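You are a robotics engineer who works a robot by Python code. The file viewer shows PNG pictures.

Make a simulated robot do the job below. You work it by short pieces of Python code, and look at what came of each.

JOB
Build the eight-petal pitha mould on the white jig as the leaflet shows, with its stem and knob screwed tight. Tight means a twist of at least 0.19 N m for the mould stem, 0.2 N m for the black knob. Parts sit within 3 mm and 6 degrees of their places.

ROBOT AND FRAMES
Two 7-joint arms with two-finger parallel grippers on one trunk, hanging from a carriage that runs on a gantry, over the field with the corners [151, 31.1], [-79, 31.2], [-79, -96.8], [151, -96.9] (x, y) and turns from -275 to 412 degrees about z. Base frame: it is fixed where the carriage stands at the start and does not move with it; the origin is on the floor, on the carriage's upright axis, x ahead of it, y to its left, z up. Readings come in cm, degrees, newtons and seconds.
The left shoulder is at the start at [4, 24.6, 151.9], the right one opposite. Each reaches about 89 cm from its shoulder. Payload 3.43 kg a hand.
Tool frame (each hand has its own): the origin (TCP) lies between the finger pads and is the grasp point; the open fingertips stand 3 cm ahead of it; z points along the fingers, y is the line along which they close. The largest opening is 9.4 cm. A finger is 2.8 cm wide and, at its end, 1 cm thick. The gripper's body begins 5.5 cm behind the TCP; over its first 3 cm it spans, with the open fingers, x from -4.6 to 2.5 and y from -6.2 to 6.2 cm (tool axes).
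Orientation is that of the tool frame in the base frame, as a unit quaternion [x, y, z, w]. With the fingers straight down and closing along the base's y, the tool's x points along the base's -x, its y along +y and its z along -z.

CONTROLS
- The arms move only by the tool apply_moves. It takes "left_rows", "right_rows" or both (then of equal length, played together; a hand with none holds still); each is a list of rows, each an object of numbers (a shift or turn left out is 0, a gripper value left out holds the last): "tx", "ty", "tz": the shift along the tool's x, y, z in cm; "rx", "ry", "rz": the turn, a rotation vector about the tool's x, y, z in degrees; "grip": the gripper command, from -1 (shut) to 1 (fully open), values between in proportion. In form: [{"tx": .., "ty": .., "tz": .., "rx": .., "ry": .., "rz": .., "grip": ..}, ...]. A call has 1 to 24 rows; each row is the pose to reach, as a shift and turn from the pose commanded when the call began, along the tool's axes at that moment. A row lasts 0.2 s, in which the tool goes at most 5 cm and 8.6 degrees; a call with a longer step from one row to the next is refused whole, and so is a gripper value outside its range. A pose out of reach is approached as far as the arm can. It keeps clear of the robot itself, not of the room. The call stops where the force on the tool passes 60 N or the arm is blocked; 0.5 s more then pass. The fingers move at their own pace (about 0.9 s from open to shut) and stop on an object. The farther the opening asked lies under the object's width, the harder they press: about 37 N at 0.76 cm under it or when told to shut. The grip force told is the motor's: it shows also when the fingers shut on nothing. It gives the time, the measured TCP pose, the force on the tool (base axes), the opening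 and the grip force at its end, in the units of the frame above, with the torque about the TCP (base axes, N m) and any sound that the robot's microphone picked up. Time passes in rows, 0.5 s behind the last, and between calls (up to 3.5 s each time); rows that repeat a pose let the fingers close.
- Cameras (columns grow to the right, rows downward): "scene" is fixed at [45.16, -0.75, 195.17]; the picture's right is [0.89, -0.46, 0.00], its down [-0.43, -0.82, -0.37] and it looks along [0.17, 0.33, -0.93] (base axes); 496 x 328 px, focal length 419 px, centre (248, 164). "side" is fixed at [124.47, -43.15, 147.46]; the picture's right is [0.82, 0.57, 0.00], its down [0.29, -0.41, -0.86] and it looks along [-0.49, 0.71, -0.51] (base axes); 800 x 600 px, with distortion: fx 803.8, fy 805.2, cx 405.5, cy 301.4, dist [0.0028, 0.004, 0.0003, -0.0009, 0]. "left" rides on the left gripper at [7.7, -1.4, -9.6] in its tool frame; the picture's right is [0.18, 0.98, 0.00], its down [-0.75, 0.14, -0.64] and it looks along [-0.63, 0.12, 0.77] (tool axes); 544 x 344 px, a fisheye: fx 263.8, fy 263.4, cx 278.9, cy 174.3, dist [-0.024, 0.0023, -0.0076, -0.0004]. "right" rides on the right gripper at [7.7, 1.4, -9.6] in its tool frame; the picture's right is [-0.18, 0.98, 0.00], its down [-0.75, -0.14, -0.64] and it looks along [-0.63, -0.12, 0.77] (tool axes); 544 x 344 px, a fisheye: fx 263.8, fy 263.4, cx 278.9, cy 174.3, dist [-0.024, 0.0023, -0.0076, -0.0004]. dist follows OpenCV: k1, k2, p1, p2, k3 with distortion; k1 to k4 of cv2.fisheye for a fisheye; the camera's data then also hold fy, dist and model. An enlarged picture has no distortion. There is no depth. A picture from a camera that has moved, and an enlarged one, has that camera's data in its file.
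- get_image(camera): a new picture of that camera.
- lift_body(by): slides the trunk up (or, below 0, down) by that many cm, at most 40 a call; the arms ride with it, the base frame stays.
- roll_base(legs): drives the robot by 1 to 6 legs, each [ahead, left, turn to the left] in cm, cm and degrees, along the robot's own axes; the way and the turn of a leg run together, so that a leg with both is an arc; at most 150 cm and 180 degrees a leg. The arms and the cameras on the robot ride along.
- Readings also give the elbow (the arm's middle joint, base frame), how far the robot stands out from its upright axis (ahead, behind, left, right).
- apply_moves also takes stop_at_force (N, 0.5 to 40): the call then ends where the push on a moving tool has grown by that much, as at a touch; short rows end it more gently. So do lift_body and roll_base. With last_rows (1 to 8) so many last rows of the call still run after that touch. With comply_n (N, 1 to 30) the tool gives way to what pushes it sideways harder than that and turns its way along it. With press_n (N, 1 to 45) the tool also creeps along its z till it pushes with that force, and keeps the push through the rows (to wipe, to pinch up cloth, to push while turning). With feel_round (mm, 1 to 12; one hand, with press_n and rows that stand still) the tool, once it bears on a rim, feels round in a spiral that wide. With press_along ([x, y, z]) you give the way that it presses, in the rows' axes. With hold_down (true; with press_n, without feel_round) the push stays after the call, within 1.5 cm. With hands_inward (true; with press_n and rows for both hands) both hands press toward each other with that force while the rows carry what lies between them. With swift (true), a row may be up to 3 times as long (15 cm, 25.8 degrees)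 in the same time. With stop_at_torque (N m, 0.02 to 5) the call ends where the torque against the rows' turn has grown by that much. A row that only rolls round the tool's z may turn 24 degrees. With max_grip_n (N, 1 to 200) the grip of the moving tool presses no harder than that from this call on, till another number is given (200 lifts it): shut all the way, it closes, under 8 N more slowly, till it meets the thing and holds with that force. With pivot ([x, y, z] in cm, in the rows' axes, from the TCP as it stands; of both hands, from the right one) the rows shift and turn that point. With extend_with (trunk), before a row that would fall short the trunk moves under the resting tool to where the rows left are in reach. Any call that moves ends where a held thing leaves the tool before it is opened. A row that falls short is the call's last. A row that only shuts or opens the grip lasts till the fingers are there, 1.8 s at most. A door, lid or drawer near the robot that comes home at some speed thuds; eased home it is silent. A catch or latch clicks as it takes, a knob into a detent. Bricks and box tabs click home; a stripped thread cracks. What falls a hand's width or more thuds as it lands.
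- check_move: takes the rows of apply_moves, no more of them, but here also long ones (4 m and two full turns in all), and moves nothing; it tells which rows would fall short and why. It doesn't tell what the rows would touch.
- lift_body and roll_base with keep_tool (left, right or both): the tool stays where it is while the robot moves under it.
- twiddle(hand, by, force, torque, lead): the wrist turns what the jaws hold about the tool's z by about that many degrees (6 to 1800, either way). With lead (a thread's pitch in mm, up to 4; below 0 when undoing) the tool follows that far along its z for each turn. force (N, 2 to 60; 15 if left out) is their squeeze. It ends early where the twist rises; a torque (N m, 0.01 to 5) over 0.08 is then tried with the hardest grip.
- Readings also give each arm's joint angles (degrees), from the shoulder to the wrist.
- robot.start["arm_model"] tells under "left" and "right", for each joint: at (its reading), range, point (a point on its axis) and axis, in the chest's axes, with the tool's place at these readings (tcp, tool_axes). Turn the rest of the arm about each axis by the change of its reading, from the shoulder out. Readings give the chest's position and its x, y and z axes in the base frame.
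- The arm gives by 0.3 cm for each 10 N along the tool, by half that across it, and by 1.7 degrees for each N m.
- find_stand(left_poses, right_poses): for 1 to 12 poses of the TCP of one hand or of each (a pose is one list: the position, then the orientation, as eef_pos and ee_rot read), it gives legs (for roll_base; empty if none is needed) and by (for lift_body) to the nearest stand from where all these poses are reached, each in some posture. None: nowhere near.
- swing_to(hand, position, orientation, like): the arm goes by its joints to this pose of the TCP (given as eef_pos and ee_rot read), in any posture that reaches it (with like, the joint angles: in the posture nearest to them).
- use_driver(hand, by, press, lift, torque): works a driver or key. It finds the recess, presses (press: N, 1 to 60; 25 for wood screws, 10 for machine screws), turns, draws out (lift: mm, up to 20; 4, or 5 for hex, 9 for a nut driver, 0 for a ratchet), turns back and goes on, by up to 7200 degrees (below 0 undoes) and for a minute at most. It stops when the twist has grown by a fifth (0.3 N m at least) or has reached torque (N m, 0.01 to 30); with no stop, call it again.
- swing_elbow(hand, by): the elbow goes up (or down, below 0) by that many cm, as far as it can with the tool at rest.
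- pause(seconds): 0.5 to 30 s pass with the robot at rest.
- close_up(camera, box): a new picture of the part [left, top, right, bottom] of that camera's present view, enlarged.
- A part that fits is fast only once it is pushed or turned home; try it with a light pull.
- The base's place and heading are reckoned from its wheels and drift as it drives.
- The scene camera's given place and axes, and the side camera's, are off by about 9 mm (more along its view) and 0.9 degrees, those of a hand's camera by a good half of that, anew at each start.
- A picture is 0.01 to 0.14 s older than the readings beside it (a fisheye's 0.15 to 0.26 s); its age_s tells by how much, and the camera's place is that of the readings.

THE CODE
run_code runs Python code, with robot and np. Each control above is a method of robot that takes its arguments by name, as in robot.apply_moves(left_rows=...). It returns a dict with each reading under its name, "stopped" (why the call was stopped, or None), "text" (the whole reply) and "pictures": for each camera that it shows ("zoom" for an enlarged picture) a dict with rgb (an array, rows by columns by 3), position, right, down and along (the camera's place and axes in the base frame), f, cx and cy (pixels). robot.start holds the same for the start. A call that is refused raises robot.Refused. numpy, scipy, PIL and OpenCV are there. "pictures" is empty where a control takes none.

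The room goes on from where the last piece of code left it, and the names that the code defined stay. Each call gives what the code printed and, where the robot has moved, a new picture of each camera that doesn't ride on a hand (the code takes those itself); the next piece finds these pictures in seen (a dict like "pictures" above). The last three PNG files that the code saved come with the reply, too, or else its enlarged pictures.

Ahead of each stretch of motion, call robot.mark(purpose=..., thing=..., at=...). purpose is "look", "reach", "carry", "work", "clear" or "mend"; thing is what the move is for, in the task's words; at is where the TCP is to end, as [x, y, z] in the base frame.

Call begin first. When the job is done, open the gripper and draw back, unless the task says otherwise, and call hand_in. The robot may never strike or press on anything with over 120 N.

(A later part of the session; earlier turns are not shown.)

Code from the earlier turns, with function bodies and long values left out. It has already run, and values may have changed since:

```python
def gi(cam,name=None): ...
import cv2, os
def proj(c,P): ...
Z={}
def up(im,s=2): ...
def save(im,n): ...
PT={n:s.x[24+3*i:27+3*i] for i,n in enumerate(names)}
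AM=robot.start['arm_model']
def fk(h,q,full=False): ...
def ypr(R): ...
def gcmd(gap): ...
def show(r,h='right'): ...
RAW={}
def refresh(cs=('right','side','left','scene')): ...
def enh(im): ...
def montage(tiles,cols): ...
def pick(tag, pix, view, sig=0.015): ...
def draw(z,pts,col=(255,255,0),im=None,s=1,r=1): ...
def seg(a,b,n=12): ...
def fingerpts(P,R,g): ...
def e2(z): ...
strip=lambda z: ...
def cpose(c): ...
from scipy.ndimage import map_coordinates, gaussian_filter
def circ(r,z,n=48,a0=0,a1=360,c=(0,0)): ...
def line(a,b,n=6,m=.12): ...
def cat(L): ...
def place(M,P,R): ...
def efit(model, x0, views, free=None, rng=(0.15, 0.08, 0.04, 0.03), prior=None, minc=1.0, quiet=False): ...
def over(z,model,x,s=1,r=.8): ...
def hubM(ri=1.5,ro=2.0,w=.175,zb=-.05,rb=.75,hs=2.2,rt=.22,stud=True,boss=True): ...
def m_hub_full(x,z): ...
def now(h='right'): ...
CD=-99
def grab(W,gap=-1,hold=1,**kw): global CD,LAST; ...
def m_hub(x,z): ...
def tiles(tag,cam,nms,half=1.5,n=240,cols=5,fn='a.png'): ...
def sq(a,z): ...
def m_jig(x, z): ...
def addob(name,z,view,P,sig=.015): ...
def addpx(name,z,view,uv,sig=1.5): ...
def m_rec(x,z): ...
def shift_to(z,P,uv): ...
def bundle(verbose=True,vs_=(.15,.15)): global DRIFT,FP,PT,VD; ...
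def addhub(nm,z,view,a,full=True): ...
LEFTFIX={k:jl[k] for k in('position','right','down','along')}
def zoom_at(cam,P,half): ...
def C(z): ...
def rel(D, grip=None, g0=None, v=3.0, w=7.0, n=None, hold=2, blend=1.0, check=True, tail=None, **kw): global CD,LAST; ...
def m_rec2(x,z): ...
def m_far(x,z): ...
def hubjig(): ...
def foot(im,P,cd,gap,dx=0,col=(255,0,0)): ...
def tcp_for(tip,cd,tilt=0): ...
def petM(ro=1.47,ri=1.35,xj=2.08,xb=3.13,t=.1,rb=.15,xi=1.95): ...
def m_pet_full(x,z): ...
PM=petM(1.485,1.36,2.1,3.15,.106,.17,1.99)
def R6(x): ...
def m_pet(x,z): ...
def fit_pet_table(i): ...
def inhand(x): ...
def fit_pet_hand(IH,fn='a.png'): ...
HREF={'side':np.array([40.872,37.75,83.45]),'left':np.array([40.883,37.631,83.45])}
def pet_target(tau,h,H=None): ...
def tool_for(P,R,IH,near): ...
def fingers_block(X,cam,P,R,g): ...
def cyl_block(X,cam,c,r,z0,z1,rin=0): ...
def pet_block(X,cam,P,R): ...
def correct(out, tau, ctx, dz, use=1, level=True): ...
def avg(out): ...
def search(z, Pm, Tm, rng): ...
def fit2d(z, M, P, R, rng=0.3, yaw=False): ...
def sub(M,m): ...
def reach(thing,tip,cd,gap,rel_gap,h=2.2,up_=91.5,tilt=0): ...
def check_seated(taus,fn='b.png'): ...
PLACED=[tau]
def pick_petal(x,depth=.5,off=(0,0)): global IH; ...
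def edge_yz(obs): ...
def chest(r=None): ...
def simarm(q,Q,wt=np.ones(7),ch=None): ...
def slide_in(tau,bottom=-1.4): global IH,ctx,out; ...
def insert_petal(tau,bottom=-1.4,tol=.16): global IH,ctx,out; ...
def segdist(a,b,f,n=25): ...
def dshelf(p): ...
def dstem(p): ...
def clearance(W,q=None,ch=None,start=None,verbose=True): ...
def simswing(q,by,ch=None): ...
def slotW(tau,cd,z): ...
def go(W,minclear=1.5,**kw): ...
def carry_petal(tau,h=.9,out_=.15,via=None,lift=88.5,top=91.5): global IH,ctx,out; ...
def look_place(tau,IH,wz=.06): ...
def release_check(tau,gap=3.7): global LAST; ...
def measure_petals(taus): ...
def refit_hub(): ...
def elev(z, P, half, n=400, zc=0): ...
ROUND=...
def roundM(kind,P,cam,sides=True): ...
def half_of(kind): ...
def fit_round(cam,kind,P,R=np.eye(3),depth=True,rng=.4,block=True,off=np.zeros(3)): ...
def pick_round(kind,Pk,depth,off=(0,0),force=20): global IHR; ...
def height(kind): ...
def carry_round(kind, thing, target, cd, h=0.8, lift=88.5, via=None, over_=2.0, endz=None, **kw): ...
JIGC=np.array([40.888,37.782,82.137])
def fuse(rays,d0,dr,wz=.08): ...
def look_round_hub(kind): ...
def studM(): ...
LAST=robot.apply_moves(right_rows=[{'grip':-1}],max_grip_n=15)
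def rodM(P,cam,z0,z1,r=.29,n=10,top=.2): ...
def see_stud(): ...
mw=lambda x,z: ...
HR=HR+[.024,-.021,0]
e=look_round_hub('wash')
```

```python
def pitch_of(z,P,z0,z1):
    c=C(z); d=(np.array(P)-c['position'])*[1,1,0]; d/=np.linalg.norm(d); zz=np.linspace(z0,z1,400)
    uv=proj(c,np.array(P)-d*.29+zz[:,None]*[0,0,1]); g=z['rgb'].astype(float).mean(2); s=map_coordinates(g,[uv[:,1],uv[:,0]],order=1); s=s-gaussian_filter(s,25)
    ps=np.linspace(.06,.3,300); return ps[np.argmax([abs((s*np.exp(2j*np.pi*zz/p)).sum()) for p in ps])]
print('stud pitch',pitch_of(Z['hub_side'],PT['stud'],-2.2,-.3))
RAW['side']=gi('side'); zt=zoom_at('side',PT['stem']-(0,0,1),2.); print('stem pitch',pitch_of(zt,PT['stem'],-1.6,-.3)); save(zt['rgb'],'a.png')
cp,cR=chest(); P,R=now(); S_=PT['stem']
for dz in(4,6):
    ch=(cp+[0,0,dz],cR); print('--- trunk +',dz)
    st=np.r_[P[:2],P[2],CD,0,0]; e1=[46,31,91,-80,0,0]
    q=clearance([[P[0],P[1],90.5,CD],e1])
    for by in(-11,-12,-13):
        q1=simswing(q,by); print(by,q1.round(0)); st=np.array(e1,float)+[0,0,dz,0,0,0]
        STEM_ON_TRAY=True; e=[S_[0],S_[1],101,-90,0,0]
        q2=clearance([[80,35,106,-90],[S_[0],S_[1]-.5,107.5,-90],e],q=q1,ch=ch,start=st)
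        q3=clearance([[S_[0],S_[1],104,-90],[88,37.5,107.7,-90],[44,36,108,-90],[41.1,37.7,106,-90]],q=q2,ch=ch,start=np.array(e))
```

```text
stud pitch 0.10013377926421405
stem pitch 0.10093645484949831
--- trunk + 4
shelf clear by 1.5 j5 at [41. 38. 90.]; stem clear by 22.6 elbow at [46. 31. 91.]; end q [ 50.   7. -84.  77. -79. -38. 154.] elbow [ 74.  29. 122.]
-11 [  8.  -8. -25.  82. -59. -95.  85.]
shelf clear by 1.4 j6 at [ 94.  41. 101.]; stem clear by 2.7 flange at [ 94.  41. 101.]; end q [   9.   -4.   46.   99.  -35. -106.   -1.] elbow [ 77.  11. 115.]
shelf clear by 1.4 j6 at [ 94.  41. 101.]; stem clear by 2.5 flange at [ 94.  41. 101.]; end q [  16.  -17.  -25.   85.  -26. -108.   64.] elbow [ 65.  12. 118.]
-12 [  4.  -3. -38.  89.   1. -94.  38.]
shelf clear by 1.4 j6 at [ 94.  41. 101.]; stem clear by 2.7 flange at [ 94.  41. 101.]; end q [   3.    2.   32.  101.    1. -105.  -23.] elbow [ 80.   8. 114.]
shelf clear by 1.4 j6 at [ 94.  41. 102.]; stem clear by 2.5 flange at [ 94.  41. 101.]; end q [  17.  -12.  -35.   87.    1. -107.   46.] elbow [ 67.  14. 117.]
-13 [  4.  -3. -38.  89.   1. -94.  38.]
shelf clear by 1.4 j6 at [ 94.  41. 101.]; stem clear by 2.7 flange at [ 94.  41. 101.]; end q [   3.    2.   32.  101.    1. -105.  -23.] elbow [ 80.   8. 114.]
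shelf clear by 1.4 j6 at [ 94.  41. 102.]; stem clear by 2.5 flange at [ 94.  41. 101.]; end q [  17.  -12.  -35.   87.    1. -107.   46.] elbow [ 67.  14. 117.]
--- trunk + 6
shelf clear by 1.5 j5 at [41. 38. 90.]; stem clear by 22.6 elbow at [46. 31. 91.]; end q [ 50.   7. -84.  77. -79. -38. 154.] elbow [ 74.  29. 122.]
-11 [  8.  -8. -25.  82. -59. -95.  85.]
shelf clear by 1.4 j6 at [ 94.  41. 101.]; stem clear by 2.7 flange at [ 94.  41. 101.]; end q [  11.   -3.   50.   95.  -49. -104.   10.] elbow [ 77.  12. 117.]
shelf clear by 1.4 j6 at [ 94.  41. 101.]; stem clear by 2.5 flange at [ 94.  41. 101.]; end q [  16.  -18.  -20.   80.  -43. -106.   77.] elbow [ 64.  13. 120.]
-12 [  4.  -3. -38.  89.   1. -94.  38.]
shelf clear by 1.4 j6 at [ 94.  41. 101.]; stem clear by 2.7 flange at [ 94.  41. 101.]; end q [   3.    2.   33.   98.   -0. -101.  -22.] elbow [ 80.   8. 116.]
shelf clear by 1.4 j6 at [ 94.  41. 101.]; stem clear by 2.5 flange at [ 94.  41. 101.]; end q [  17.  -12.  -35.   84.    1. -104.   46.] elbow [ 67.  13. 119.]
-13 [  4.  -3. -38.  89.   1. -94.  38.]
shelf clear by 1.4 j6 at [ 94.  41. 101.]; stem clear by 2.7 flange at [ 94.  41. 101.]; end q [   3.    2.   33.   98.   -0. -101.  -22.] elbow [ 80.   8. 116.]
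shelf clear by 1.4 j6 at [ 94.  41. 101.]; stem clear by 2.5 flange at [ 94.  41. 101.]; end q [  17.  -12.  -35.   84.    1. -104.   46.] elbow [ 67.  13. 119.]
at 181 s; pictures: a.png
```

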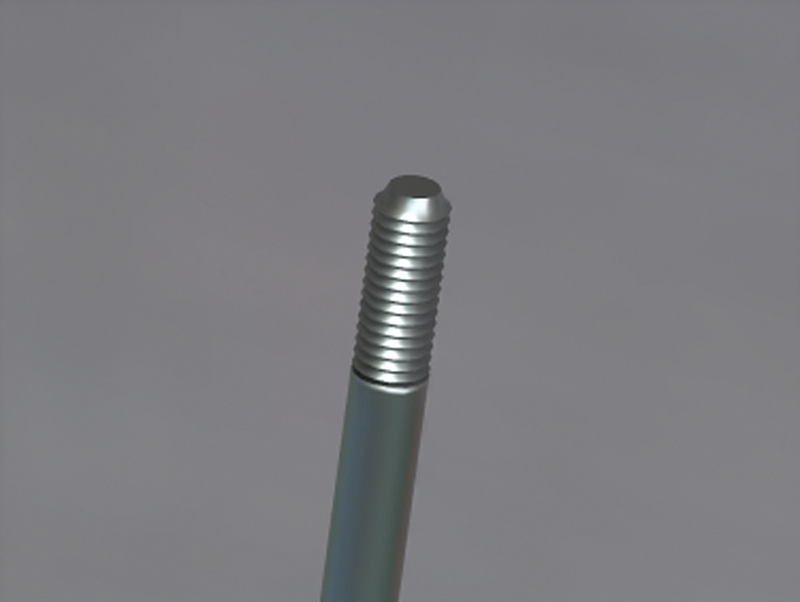

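```python
import inspect
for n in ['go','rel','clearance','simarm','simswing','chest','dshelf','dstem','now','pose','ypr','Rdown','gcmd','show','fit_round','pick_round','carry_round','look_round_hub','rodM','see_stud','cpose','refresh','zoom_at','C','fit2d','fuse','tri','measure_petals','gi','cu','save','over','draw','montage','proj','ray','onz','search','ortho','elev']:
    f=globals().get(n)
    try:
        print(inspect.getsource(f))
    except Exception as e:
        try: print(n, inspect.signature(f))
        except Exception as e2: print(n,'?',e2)
print({k:v for k,v in LAST.items() if k not in('pictures',)})
```

```text
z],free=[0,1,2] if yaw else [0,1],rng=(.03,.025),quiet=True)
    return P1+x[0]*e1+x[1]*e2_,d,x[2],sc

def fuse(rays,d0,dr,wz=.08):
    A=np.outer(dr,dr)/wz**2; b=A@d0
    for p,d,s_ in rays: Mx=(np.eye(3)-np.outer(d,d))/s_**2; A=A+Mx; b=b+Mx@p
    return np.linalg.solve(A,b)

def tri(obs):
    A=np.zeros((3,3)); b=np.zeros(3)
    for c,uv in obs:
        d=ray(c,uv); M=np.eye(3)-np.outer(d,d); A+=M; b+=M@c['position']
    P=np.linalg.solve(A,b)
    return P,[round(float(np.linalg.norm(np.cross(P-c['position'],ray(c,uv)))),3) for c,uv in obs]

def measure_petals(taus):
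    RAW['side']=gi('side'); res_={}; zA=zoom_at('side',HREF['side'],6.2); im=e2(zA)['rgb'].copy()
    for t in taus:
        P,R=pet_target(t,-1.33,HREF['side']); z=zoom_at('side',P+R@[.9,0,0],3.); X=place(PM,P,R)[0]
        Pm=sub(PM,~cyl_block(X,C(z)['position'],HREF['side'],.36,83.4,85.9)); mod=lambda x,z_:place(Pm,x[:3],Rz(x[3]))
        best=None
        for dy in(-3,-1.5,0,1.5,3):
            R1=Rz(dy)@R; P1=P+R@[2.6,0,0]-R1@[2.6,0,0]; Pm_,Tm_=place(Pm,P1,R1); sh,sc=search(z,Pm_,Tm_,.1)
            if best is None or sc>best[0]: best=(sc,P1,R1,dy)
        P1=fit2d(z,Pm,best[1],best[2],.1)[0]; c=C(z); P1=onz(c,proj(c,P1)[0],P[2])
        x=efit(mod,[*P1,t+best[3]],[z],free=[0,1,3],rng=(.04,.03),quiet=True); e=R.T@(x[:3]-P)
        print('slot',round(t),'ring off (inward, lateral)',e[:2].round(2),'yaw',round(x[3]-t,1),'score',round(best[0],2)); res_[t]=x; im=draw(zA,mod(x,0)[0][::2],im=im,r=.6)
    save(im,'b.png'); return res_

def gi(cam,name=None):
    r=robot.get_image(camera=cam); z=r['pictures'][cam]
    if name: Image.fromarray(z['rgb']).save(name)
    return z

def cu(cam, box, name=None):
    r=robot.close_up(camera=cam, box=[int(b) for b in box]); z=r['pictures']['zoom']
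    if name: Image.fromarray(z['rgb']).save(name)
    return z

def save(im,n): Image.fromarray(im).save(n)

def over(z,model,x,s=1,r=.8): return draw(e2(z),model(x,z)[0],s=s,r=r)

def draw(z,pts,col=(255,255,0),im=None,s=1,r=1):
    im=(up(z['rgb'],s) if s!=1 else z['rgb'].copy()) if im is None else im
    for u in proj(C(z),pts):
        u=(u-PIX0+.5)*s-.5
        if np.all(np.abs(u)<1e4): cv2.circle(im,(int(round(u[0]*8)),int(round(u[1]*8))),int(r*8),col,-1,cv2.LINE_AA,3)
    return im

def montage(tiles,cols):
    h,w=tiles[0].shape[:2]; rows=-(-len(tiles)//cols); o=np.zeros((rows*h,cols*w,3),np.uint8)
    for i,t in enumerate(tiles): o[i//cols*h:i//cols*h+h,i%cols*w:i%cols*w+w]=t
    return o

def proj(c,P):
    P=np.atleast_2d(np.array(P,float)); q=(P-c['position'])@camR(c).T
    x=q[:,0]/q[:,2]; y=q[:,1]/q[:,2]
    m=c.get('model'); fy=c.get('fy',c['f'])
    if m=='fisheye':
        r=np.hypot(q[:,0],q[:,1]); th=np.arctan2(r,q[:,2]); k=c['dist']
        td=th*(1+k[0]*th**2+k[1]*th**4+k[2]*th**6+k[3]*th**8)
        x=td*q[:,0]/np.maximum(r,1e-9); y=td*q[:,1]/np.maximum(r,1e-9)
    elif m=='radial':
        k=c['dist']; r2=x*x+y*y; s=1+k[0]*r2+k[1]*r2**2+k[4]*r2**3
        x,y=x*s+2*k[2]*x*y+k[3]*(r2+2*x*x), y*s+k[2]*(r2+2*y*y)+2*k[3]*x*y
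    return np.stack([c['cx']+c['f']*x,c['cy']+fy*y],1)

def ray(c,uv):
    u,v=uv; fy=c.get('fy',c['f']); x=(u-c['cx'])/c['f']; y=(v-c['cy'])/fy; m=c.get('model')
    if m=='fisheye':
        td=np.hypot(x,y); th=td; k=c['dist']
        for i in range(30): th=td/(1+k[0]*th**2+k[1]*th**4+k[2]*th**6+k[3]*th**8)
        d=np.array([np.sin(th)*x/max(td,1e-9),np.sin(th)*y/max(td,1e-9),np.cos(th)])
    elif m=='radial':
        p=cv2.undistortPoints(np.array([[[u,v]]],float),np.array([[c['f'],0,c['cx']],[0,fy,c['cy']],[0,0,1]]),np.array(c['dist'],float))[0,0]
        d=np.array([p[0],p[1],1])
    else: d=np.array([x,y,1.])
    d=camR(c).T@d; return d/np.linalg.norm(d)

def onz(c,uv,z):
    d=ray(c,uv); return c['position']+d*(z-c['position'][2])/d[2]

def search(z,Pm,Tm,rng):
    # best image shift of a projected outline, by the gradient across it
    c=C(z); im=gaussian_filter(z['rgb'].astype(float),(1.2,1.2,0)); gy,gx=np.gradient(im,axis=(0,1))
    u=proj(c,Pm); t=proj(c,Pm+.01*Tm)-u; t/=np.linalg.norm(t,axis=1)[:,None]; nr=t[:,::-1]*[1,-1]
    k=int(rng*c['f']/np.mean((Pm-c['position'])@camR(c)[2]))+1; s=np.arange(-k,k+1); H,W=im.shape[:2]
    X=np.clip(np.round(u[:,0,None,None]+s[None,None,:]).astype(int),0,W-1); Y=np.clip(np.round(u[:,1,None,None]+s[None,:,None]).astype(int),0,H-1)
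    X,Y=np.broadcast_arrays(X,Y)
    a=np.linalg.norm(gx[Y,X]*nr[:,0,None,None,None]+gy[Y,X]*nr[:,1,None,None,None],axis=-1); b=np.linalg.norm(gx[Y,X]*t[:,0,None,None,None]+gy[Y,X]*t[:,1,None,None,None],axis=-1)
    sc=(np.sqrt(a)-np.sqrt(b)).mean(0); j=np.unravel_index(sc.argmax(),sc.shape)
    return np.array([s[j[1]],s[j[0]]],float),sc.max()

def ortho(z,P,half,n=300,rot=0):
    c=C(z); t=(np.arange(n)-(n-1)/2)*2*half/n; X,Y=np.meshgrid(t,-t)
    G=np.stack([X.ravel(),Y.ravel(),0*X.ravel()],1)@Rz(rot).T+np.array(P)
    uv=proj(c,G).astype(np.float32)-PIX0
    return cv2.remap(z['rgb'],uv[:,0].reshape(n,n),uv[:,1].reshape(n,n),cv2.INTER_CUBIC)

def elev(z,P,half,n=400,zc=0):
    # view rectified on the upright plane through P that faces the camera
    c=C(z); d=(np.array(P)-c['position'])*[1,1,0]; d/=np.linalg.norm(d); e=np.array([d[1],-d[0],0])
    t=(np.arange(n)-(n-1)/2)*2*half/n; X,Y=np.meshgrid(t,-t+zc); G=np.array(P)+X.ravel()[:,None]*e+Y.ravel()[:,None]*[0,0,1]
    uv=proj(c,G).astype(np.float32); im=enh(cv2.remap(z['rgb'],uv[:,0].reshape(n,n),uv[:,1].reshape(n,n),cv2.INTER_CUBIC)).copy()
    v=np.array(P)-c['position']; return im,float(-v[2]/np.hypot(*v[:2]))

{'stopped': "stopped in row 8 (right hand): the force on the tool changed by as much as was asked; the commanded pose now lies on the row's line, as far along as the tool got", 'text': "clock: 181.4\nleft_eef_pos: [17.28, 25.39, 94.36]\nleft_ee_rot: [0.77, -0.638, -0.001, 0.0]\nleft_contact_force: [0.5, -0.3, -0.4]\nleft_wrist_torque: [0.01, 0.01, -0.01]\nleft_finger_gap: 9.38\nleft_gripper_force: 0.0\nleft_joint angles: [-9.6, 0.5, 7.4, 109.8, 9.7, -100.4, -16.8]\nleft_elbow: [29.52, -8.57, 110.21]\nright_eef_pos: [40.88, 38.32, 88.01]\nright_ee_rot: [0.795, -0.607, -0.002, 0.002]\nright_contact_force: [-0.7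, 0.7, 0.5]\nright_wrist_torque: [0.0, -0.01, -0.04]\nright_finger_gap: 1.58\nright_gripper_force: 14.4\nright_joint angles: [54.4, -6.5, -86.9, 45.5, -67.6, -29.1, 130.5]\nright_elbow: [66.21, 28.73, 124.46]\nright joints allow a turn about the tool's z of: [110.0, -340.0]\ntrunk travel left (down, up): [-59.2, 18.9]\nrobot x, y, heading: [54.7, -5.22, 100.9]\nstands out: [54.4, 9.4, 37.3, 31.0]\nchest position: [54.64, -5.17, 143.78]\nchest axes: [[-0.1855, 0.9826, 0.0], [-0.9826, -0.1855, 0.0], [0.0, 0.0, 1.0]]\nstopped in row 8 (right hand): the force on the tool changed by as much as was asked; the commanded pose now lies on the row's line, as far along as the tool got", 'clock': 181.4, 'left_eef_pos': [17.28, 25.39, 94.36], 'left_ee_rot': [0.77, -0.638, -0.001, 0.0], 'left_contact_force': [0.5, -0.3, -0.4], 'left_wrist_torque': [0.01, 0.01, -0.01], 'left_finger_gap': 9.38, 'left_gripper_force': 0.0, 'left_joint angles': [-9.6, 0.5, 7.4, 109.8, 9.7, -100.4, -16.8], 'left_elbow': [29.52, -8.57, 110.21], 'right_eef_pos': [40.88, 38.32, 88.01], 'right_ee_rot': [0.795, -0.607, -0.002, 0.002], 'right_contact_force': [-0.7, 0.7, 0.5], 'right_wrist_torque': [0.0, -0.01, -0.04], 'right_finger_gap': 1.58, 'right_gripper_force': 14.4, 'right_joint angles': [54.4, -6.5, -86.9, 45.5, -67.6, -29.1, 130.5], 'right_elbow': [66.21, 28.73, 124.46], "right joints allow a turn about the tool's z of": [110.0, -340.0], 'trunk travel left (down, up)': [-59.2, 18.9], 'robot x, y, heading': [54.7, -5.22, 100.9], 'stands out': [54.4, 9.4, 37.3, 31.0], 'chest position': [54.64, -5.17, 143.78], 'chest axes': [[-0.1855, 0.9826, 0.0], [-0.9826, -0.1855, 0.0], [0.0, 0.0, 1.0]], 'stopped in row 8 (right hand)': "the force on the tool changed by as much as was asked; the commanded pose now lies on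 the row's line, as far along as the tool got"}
at 181 s; pictures: none, as the robot has not moved
```

```python
print(ROUND, PT, HR, HREF, LEFTFIX, VD)
refresh()
save(RAW['side']['rgb'],'a.png'); save(RAW['scene']['rgb'],'b.png'); save(zoom_at('right',HR+(0,0,1.5),3)['rgb'],'c.png')
```

```text
{'cap': [(0.34, 0, 'f'), (0.88, -0.05, 'far'), (1.98, -0.85, 'far'), (1.99, -1.11, 'near')], 'guard': [(0.34, 0, 'f'), (0.78, -0.05, 'far'), (2.38, -0.83, 'far'), (2.39, -1.0, 'near')], 'bush': [(0.35, 0, 'f'), (0.88, -0.05, 'far'), (0.89, -1.3, 'near')], 'red': [(0.35, 0, 'f'), (1.18, -0.05, 'far'), (1.19, -0.86, 'near')], 'wood': [(0.35, 0, 'f'), (1.13, -0.05, 'far'), (1.14, -3.46, 'near')], 'wash': [(0.335, 0, 'f'), (0.88, -0.05, 'far'), (0.89, -0.17, 'near')]} {'b1': array([44.6  , 24.201, 81.043]), 'b2': array([66.212, 48.84 , 81.045]), 'b3': array([76.654, 47.848, 81.045]), 'b4': array([74.177, 40.588, 81.67 ]), 'b5': array([89.158, 36.182, 81.669]), 'b6': array([107.61 ,  46.326,  81.046]), 'b7': array([92.699, 22.889, 81.671]), 'b8': array([88.56 , 12.285, 81.047]), 'bush': array([78.245, 14.336, 81.017]), 'cap': array([71.217, 20.462, 81.403]), 'guard': array([90.998, 49.669, 80.686]), 'peg': array([40.891, 37.759, 82.648]), 'red': array([68.103, 31.832, 81.168]), 'stem': array([ 93.596,  41.2  , 102.491]), 'stud': array([86.45 , 26.908, 84.333]), 't1': array([60.536, 34.194, 81.486]), 't2': array([60.496, 41.252, 81.51 ]), 't3': array([67.122, 41.262, 81.504]), 't4': array([67.122, 34.225, 82.135]), 't5': array([73.758, 34.224, 82.163]), 't6': array([80.312, 41.274, 81.499]), 't7': array([80.377, 34.209, 81.498]), 't8': array([86.982, 34.205, 81.497]), 't9': array([93.594, 34.189, 81.496]), 'washA': array([54.714, 20.46 , 79.889]), 'washB': array([97.171, 49.996, 79.888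]), 'woodA': array([49.222, 15.482, 83.167]), 'woodB': array([58.914, 51.112, 83.166]), 'jig': array([40.9  , 37.746, 82.137]), 'studD': array([40.949, 37.275, 91.754]), 'hubD': array([40.952, 37.286, 89.337]), 'hubE': array([40.801, 37.648, 89.083]), 'hubEs': array([40.803, 37.645, 91.517]), 'hubEa': array([42.798, 37.649, 89.083]), 'hubEb': array([38.803, 37.648, 89.083]), 'hubEc': array([40.8  , 39.647, 89.082]), 'hubEd': array([40.803, 35.651, 89.084]), 'hubG': array([86.488, 26.814, 81.974]), 'hubGs': array([86.489, 26.814, 84.409]), 'hubGa': array([88.488, 26.814, 81.974]), 'hubGb': array([84.488, 26.814, 81.974]), 'hubGc': array([86.488, 28.814, 81.974]), 'hubGd': array([86.488, 24.814, 81.974]), 'knob': array([95.838, 29.453, 82.32 ]), 'nut': array([93.596, 41.2  , 82.3  ]), 'collar': array([93.596, 41.2  , 91.5  ])} [41.088 37.798 83.55 ] {'side': array([40.88 , 37.828, 83.45 ]), 'left': array([40.891, 37.709, 83.45 ])} {'position': array([ 20.11,  18.  , 103.91]), 'right': array([-0.932, -0.363,  0.   ]), 'down': array([-0.278,  0.714,  0.642]), 'along': array([-0.233,  0.599, -0.766])} {'A': array([-0.008,  0.061, -0.031, -0.079, -0.095, -0.001]), 'AL': array([ 0.101, -0.022, -0.01 , -0.011, -0.021,  0.057]), 'B': array([-0.02 , -0.039,  0.009, -0.019,  0.037,  0.008]), 'BL': array([ 0.004,  0.139,  0.081, -0.009,  0.031, -0.112]), 'C': array([-0.003, -0.009,  0.072, -0.058, -0.041, -0.031]), 'E': array([-0.054, -0.073, -0.159,  0.021,  0.093,  0.125]), 'G': array([-0.007, -0.027, -0.028,  0.001, -0.006,  0.001]), 'S': array([ 0.078, -0.111,  0.032, -0.004, -0.054, -0.068]), 'SL': array([-0.079,  0.109,  0.009,  0.014,  0.015,  0.041])}
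at 181 s; pictures: a.png, b.png, c.png
```

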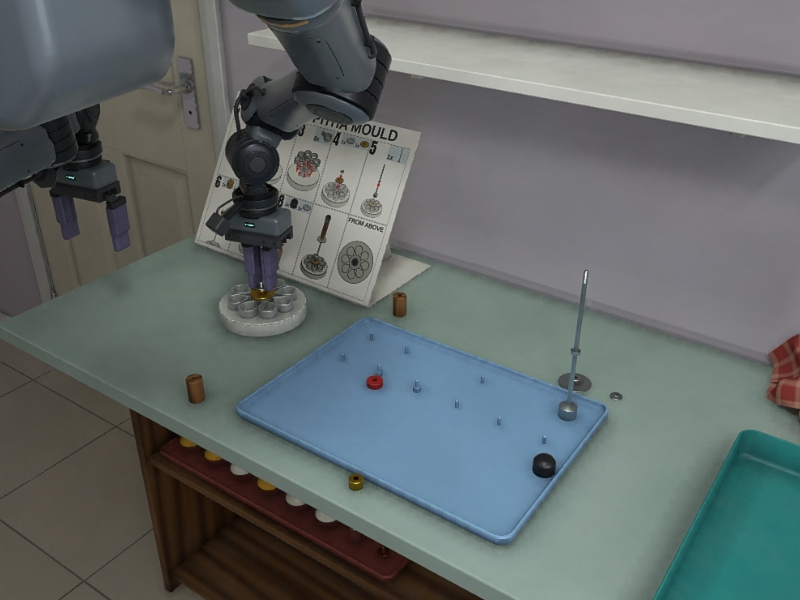

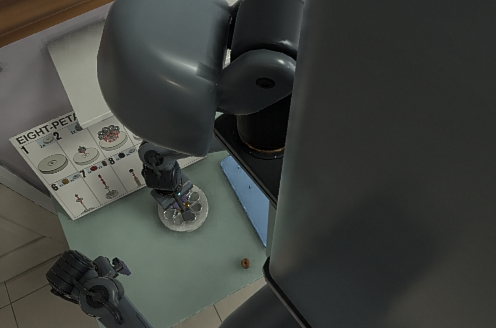

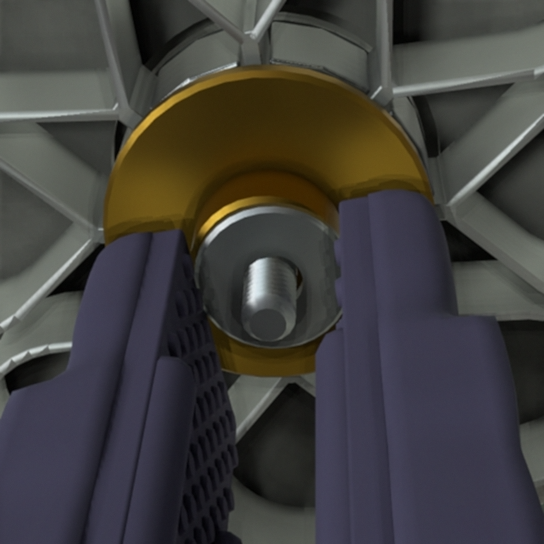

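```python
robot.mark(purpose='clear',thing='washer on the hub stud',at=[46,31,93])
P,R=now(); print(P,ypr(R))
r=go([[P[0],P[1],91.0,CD],[46,31,93,-80]],pre=gcmd(2.7),blend=2.0,hold=2,max_grip_n=200)
refresh()
z1=zoom_at('side',HREF['side']+(0,0,1.3),2.6); z2=zoom_at('left',HREF['left']+(0,0,1.3),2.6); z3=zoom_at('right',HR+(0,0,1.3),3.5)
save(np.hstack([enh(z1['rgb'])[29:573,128:672],z2['rgb'],z3['rgb']]),'a.png')
```

```text
[40.954 38.345 87.964] [-74.785  -0.019  -0.328]
forecast clear [ 1.2 22.8] q [ 51.   7. -83.  79. -83. -38. 158.]
NOT MOVED
at 181 s; pictures: a.png
```

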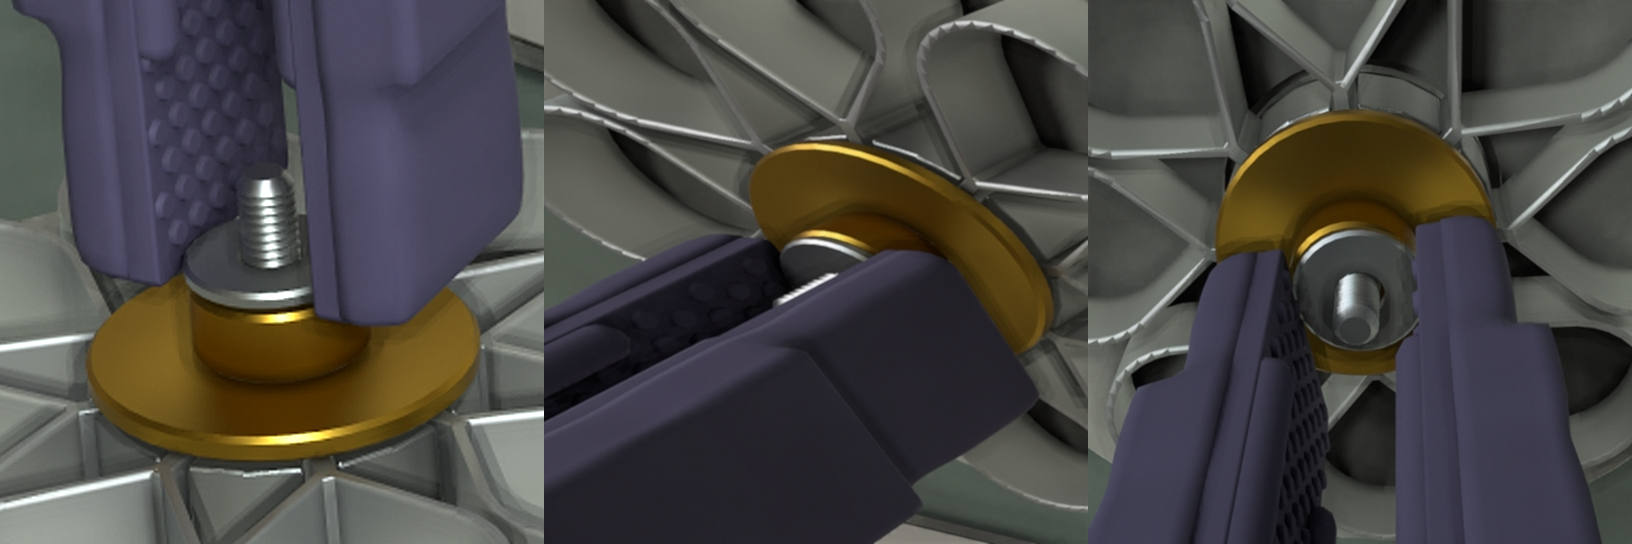

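```python
P,R=now()
clearance([[P[0],P[1],P[2]+.1,CD]])
for zz in(89.6,90.,90.5):
    q=clearance([[P[0],P[1],zz,CD],[46,31,91.5,-80]])
q2=simswing(q,-12); print(q2.round(0))
cp,cR=chest()
for up_ in (4,5,6):
  for sw in(-10,-12,-15):
    q2=simswing(q,sw); print(up_,sw,end=': ')
    STEM_ON_TRAY=True
    q3=clearance([[70,31,103,-85],[90,36,107.5,-90],[93.65,41.2,106.5,-90],[93.65,41.2,101,-90]],q=q2,ch=(cp+[0,0,up_],cR),start=np.r_[46,31,91.5+up_,-80,0,0])
```

```text
shelf clear by 2.5 j5 at [41. 38. 88.]; stem clear by 29.7 elbow at [41. 38. 88.]; end q [ 55.  -7. -87.  46. -68. -29. 131.] elbow [ 66.  29. 125.]
shelf clear by 1.8 j5 at [41. 38. 89.]; stem clear by 22.6 elbow at [46. 31. 91.]; end q [ 50.   7. -84.  77. -80. -38. 155.] elbow [ 74.  29. 122.]
shelf clear by 1.7 j5 at [41. 38. 89.]; stem clear by 22.6 elbow at [46. 31. 91.]; end q [ 50.   7. -84.  77. -80. -38. 155.] elbow [ 74.  29. 122.]
shelf clear by 1.5 j5 at [41. 38. 90.]; stem clear by 22.6 elbow at [46. 31. 91.]; end q [ 50.   7. -84.  77. -80. -38. 155.] elbow [ 74.  29. 122.]
[  19.  -11.  -25.   68. -105.  -91.  133.]
4 -10: shelf clear by 1.4 j6 at [ 94.  41. 101.]; stem clear by 2.7 flange at [ 94.  41. 101.]; end q [   8.   -3.   45.  100.  -31. -106.   -4.] elbow [ 77.  10. 114.]
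4 -12: shelf clear by 1.4 j6 at [ 94.  41. 101.]; stem clear by 2.7 flange at [ 94.  41. 101.]; end q [   8.   -3.   45.  100.  -31. -106.   -4.] elbow [ 77.  10. 114.]
4 -15: shelf clear by 1.4 j6 at [ 94.  41. 101.]; stem clear by 2.7 flange at [ 94.  41. 101.]; end q [   8.   -3.   45.  100.  -31. -106.   -4.] elbow [ 77.  10. 114.]
5 -10: shelf clear by 1.4 j6 at [ 94.  41. 101.]; stem clear by 2.7 flange at [ 94.  41. 101.]; end q [   9.   -3.   47.   98.  -39. -105.    2.] elbow [ 77.  11. 116.]
5 -12: shelf clear by 1.4 j6 at [ 94.  41. 101.]; stem clear by 2.7 flange at [ 94.  41. 101.]; end q [   9.   -3.   47.   98.  -39. -105.    2.] elbow [ 77.  11. 116.]
5 -15: shelf clear by 1.4 j6 at [ 94.  41. 101.]; stem clear by 2.7 flange at [ 94.  41. 101.]; end q [   9.   -3.   47.   98.  -39. -105.    2.] elbow [ 77.  11. 116.]
6 -10: shelf clear by 1.4 j6 at [ 94.  41. 101.]; stem clear by 2.7 flange at [ 94.  41. 101.]; end q [  10.   -3.   49.   95.  -45. -104.    7.] elbow [ 77.  11. 117.]
6 -12: shelf clear by 1.4 j6 at [ 94.  41. 101.]; stem clear by 2.7 flange at [ 94.  41. 101.]; end q [  10.   -3.   49.   95.  -45. -104.    7.] elbow [ 77.  11. 117.]
6 -15: shelf clear by 1.4 j6 at [ 94.  41. 101.]; stem clear by 2.7 flange at [ 94.  41. 101.]; end q [  10.   -3.   49.   95.  -45. -104.    7.] elbow [ 77.  11. 117.]
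at 181 s; pictures: none, as the robot has not moved
```

```python
robot.mark(purpose='clear',thing='washer on the hub stud',at=[46,31,91.5])
P,R=now()
r=go([[P[0],P[1],90.2,CD],[46,31,91.5,-80]],pre=gcmd(2.7),blend=1.0,hold=2,max_grip_n=200)
refresh()
z1=zoom_at('side',HREF['side']+(0,0,1.3),2.6); z2=zoom_at('left',HREF['left']+(0,0,1.3),2.6)
save(np.hstack([enh(z1['rgb'])[29:573,128:672],z2['rgb']]),'a.png')
print(see_stud())
m=measure_petals(PLACED)
```

```text
forecast clear [ 1.6 22.6] q [ 50.   7. -84.  77. -80. -38. 155.]
t 183.6 P [45.89 30.99 91.67] ypr [-80.02  -0.16   0.01] F [-0.3, 0.7, -0.7] T [0.0, 0.0, 0.02] gap 2.7 gf 0.2 q [52.5, 7.0, -87.4, 78.5, -78.7, -35.9, 157.6] stopped: None
elbow [73.91, 30.3, 123.15] ["right joints allow a turn about the tool's z of: [20.0, -360.0]"]
side [ 0.145  0.028 -0.158] 0.08
left [-0.015 -0.002 -0.018] 2.5
[ 0.105  0.058 -0.087]
slot -81 ring off (inward, lateral) [-0.01 -0.1 ] yaw 0.2 score 1.45
slot 9 ring off (inward, lateral) [ 0.12 -0.07] yaw -0.2 score 0.56
slot 99 ring off (inward, lateral) [-0.02 -0.15] yaw 3.0 score 2.01
slot 189 ring off (inward, lateral) [-0.03  0.19] yaw -2.8 score 2.12
slot -36 ring off (inward, lateral) [-0.03  0.03] yaw -7.2 score 0.21
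slot 54 ring off (inward, lateral) [ 0.06 -0.05] yaw 0.1 score 1.54
slot 234 ring off (inward, lateral) [0.1  0.09] yaw -0.2 score 1.7
slot 144 ring off (inward, lateral) [-0.   -0.04] yaw 0.1 score 1.59
at 184 s; pictures: scene, side, a.png, b.png
```

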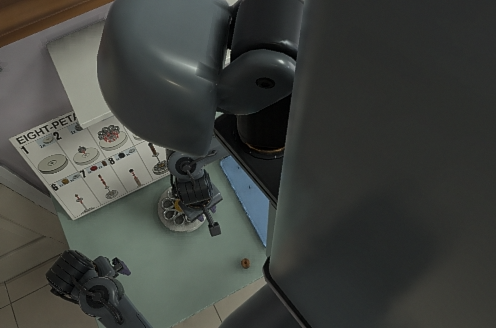

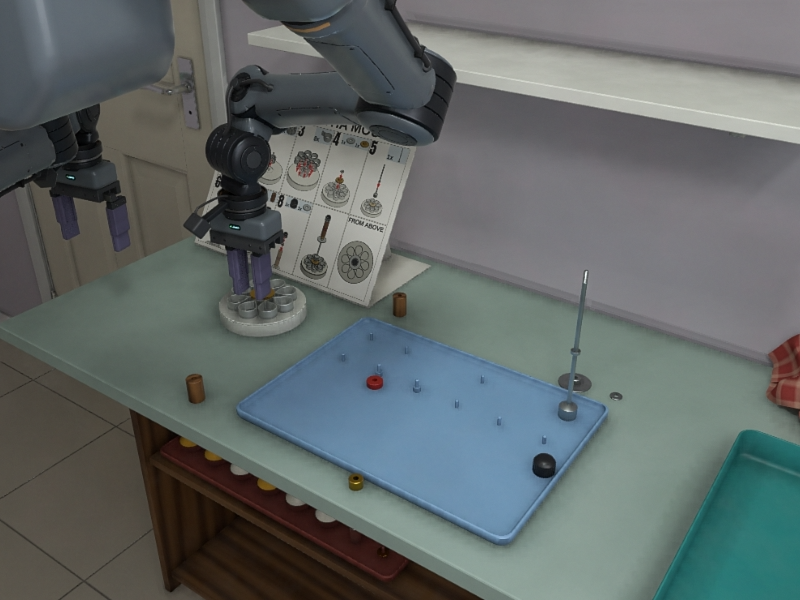

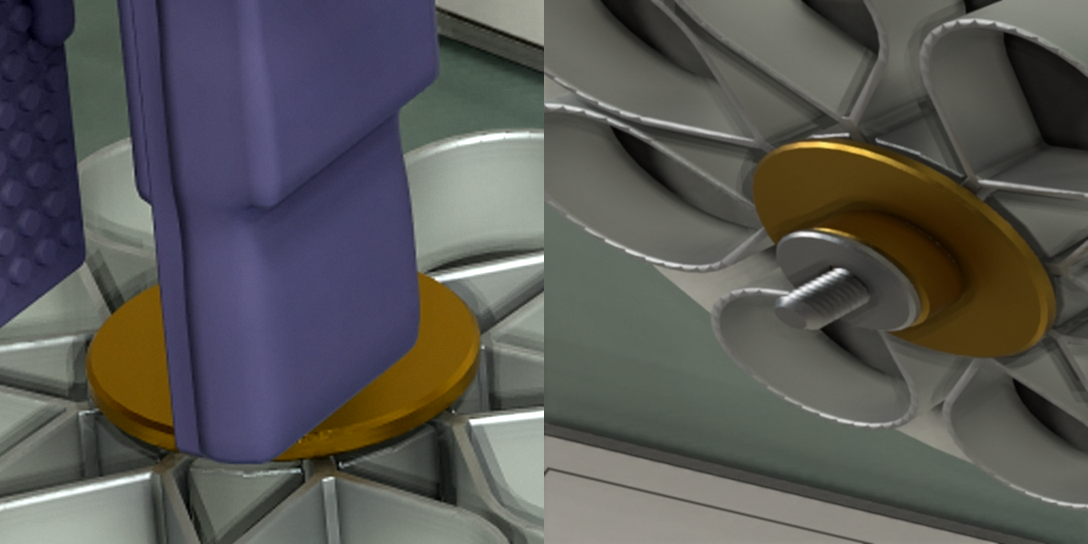

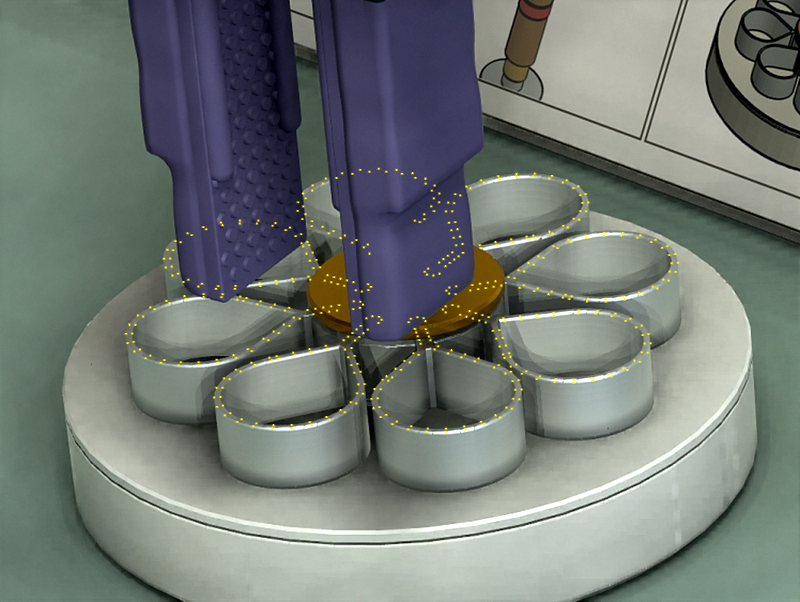

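```python
robot.mark(purpose='reach',thing='mould stem',at=[93.6,41.2,100.8])
LAST=robot.lift_body(by=5); show(LAST); print(LAST['chest position'],LAST['left_eef_pos'])
LAST=robot.swing_elbow(hand='right',by=-12); show(LAST); print(LAST['right_elbow'],LAST['chest position'])
print(LAST['text'].split('\n')[-3:])
STEM_ON_TRAY=True
q3=clearance([[70,31,103,-85],[90,36,107.5,-90],[93.65,41.2,106.5,-90],[93.65,41.2,101,-90]])
print(AM['right']['range'])
```

```text
t 184.8 P [45.85 31.1  96.58] ypr [-80.02  -0.09  -0.07] F [0.7, 0.2, -0.1] T [-0.01, 0.0, -0.02] gap 2.7 gf 0.0 q [52.3, 7.0, -87.1, 78.3, -78.9, -36.2, 157.4] stopped: None
[54.6, -5.04, 148.9] [17.18, 25.56, 99.37]
t 185.6 P [45.84 31.1  96.6 ] ypr [-80.18  -0.09  -0.07] F [-0.6, 0.4, 0.0] T [0.01, -0.01, -0.05] gap 2.7 gf 0.1 q [46.1, 6.6, -77.5, 76.9, -83.6, -43.6, 153.5] stopped: None
[74.39, 27.9, 125.74] [54.6, -5.04, 148.85]
['stands out: [48.6, 9.4, 37.3, 32.7]', 'chest position: [54.6, -5.04, 148.85]', 'chest axes: [[-0.1855, 0.9826, -0.0001], [-0.9826, -0.1855, 0.0], [0.0, 0.0001, 1.0]]']
shelf clear by 1.4 j6 at [ 94.  41. 101.]; stem clear by 2.7 flange at [ 94.  41. 101.]; end q [ 47.  72. -75.  94. -64. -14. 117.] elbow [107.  19. 140.]
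[[-66.0, 170.0], [-23.0, 147.0], [-147.0, 147.0], [2.0, 144.0], [-84.0, 84.0], [-115.0, 115.0], [-172.0, 172.0]]
at 186 s; pictures: scene, side
```

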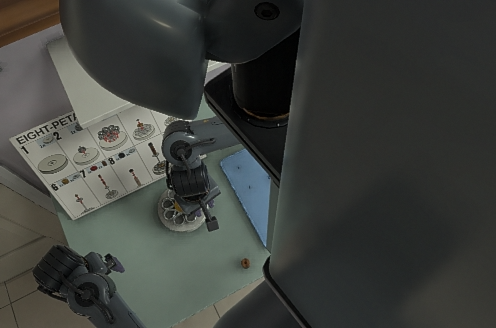

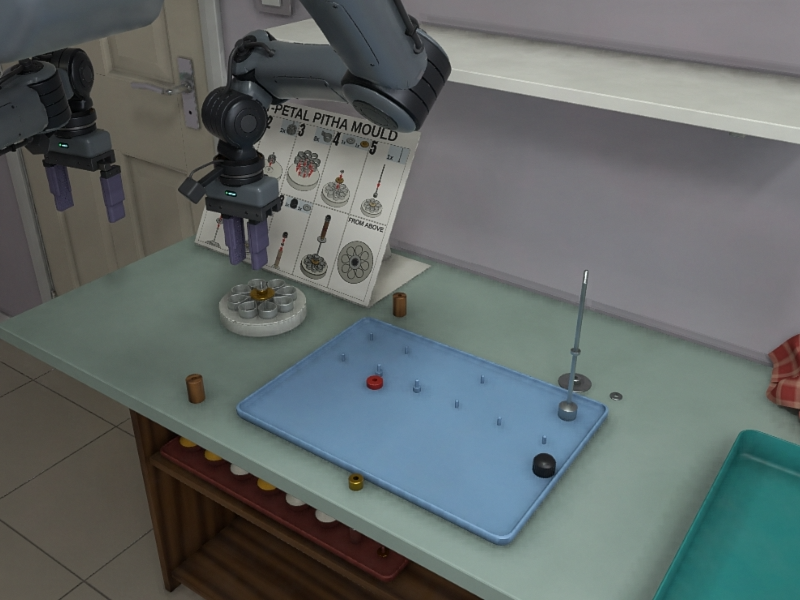

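```python
m=measure_petals(PLACED)
def pts_at(q):
    cp,cR=chest(); p,a,pts,axs=fk('right',q,True); return (pts@cR.T+cp).round(1)
W1=[[70,31,103,-85],[88,36,107.5,-90],[93.65,41.2,106.8,-90]]
q1=clearance(W1); print(pts_at(q1)[3:])
for cd in(-90,-60,-30,0):
    W1=[[70,31,103,(cd-80)/2],[88,36,107.5,cd],[93.65,41.2,106.8,cd],[93.65,41.2,100.5,cd]]
    print(cd,end=' '); q1=clearance(W1); print(pts_at(q1)[4:].tolist())
    STEM_ON_TRAY=True
    W2=[[93.65,41.2,103.5,cd],[85,34,107,cd],[52,35,108,cd],[41.1,37.8,108,cd],[41.1,37.8,106,cd]]
    q2=clearance(W2,q=q1,start=np.r_[93.65,41.2,100.5,cd,0,0]); print(pts_at(q2)[3:].tolist())
```

```text
slot -81 ring off (inward, lateral) [-0.01 -0.1 ] yaw 1.7 score 1.81
slot 9 ring off (inward, lateral) [ 0.12 -0.07] yaw -0.3 score 1.78
slot 99 ring off (inward, lateral) [-0.09 -0.22] yaw 3.0 score 2.01
slot 189 ring off (inward, lateral) [-0.03  0.19] yaw -2.9 score 2.26
slot -36 ring off (inward, lateral) [ 0.04 -0.08] yaw 3.3 score 1.72
slot 54 ring off (inward, lateral) [ 0.06 -0.05] yaw 0.1 score 1.72
slot 234 ring off (inward, lateral) [0.1  0.09] yaw -3.3 score 1.76
slot 144 ring off (inward, lateral) [-0.   -0.04] yaw -0.2 score 1.51
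shelf clear by 2.5 j6 at [ 93.  41. 107.]; stem clear by 8.3 flange at [ 93.  41. 107.]; end q [ 52.  76. -72. 101. -72. -12. 122.] elbow [108.  18. 143.]
[[108.   18.4 142.8]
 [ 94.8  41.9 133.5]
 [ 93.5  41.  125.8]
 [ 93.5  41.  120.3]]
-90 shelf clear by 1.4 j6 at [ 94.  41. 101.]; stem clear by 2.2 flange at [ 94.  41. 101.]; end q [ 47.  72. -76.  93. -64. -14. 117.] elbow [107.  19. 140.]
[[95.3, 42.0, 127.3], [93.6, 41.2, 119.7], [93.6, 41.2, 114.2]]
shelf clear by 1.4 j6 at [ 94.  41. 101.]; stem clear by 2.0 flange at [ 94.  41. 100.]; end q [ 70.  -0. -91.  71. -82. -19. 171.] elbow [ 69.  34. 137.]
[[68.9, 34.0, 137.0], [41.5, 40.3, 132.4], [41.1, 37.8, 125.1], [41.1, 37.8, 119.6]]
-60 shelf clear by 1.4 j6 at [ 94.  41. 101.]; stem clear by 2.2 flange at [ 94.  41. 101.]; end q [ 48.  72. -77.  93. -63. -13.  87.] elbow [107.  20. 140.]
[[95.3, 42.0, 127.3], [93.6, 41.2, 119.7], [93.6, 41.2, 114.2]]
shelf clear by 1.4 j6 at [ 94.  41. 101.]; stem clear by 2.0 flange at [ 94.  41. 100.]; end q [ 72.  -0. -95.  72. -80. -16. 142.] elbow [ 69.  34. 138.]
[[68.8, 34.4, 138.2], [41.4, 39.9, 132.6], [41.1, 37.8, 125.1], [41.1, 37.8, 119.6]]
-30 shelf clear by 1.4 j6 at [ 94.  41. 101.]; stem clear by 2.2 flange at [ 94.  41. 101.]; end q [ 49.  72. -79.  93. -63. -13.  58.] elbow [107.  20. 141.]
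[[95.2, 42.0, 127.3], [93.6, 41.2, 119.7], [93.7, 41.2, 114.2]]
shelf clear by 1.4 j6 at [ 94.  41. 101.]; stem clear by 2.0 flange at [ 94.  41. 100.]; end q [ 72.  -0. -95.  72. -80. -16. 112.] elbow [ 69.  34. 138.]
[[68.8, 34.4, 138.2], [41.4, 39.9, 132.6], [41.1, 37.8, 125.1], [41.1, 37.8, 119.6]]
0 shelf clear by 1.4 j6 at [ 94.  41. 101.]; stem clear by 2.2 flange at [ 94.  41. 101.]; end q [ 51.  72. -80.  93. -62. -13.  28.] elbow [107.  20. 141.]
[[95.2, 42.0, 127.3], [93.7, 41.2, 119.7], [93.7, 41.2, 114.2]]
shelf clear by 1.4 j6 at [ 94.  41. 101.]; stem clear by 2.0 flange at [ 94.  41. 100.]; end q [ 72.  -0. -95.  72. -80. -16.  82.] elbow [ 69.  34. 138.]
[[68.8, 34.4, 138.2], [41.4, 39.9, 132.6], [41.1, 37.8, 125.1], [41.1, 37.8, 119.6]]
at 186 s; pictures: b.png
```

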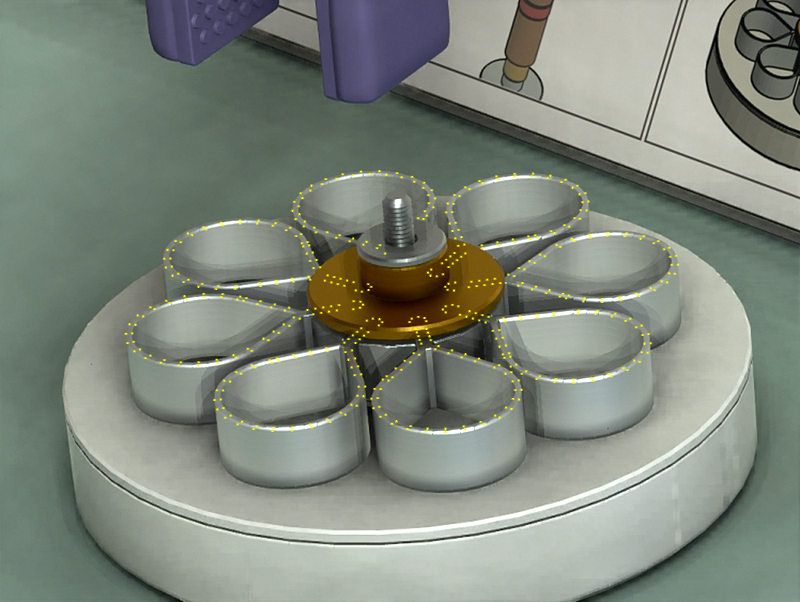

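```python
print(PM[0].shape, PM[0].min(0),PM[0].max(0))
LEFTFIX=None
refresh()
ims=[]
JJ={}
for cn in('right','left','side'):
    J0=np.array(JIGC); jz=zoom_at(cn,J0+(0,0,.5),7.6); M=circ(6.99,0,120); X=place(M,J0,np.eye(3))[0]; cm=C(jz)['position']
    Pc,Rc=cpose(RAW['right'])
    M=sub(M,~(fingers_block(X,cm,Pc,Rc,LAST['right_finger_gap'])|cyl_block(X,cm,HR,5.8,HR[2]-1.2,HR[2]+.15))); J=fit2d(jz,M,J0,np.eye(3),.6)[0]
    J=efit(lambda x,z_:place(M,x,np.eye(3)),J,[jz],rng=(.1,.06,.05)); JJ[cn]=J
    H=J+HREF['side']-JIGC; im=draw(e2(jz),place(M,J,np.eye(3))[0],r=.7)
    for t in PLACED:
        P,R=pet_target(t,-1.33,H); im=draw(jz,place(PM,P,R)[0][::2],im=im,r=.6,col=(255,0,0))
    ims.append(im)
save(up(ims[0],2),'a.png'); save(up(ims[1],2),'b.png'); save(up(ims[2],2),'c.png')
```

```text
(132, 3) [-1.482 -1.483  0.   ] [3.316 1.483 0.   ]
fit [41.078 37.793 82.231] sd [0.008 0.009 0.019] n [79] med 0.29 inl 0.95
fit [40.855 37.497 82.237] sd [0.022 0.016 0.028] n [78] med 0.22 inl 0.94
fit [41.162 37.501 82.298] sd [0.052 0.05  0.043] n [82] med 0.18 inl 1.0
at 186 s; pictures: a.png, b.png, c.png
```

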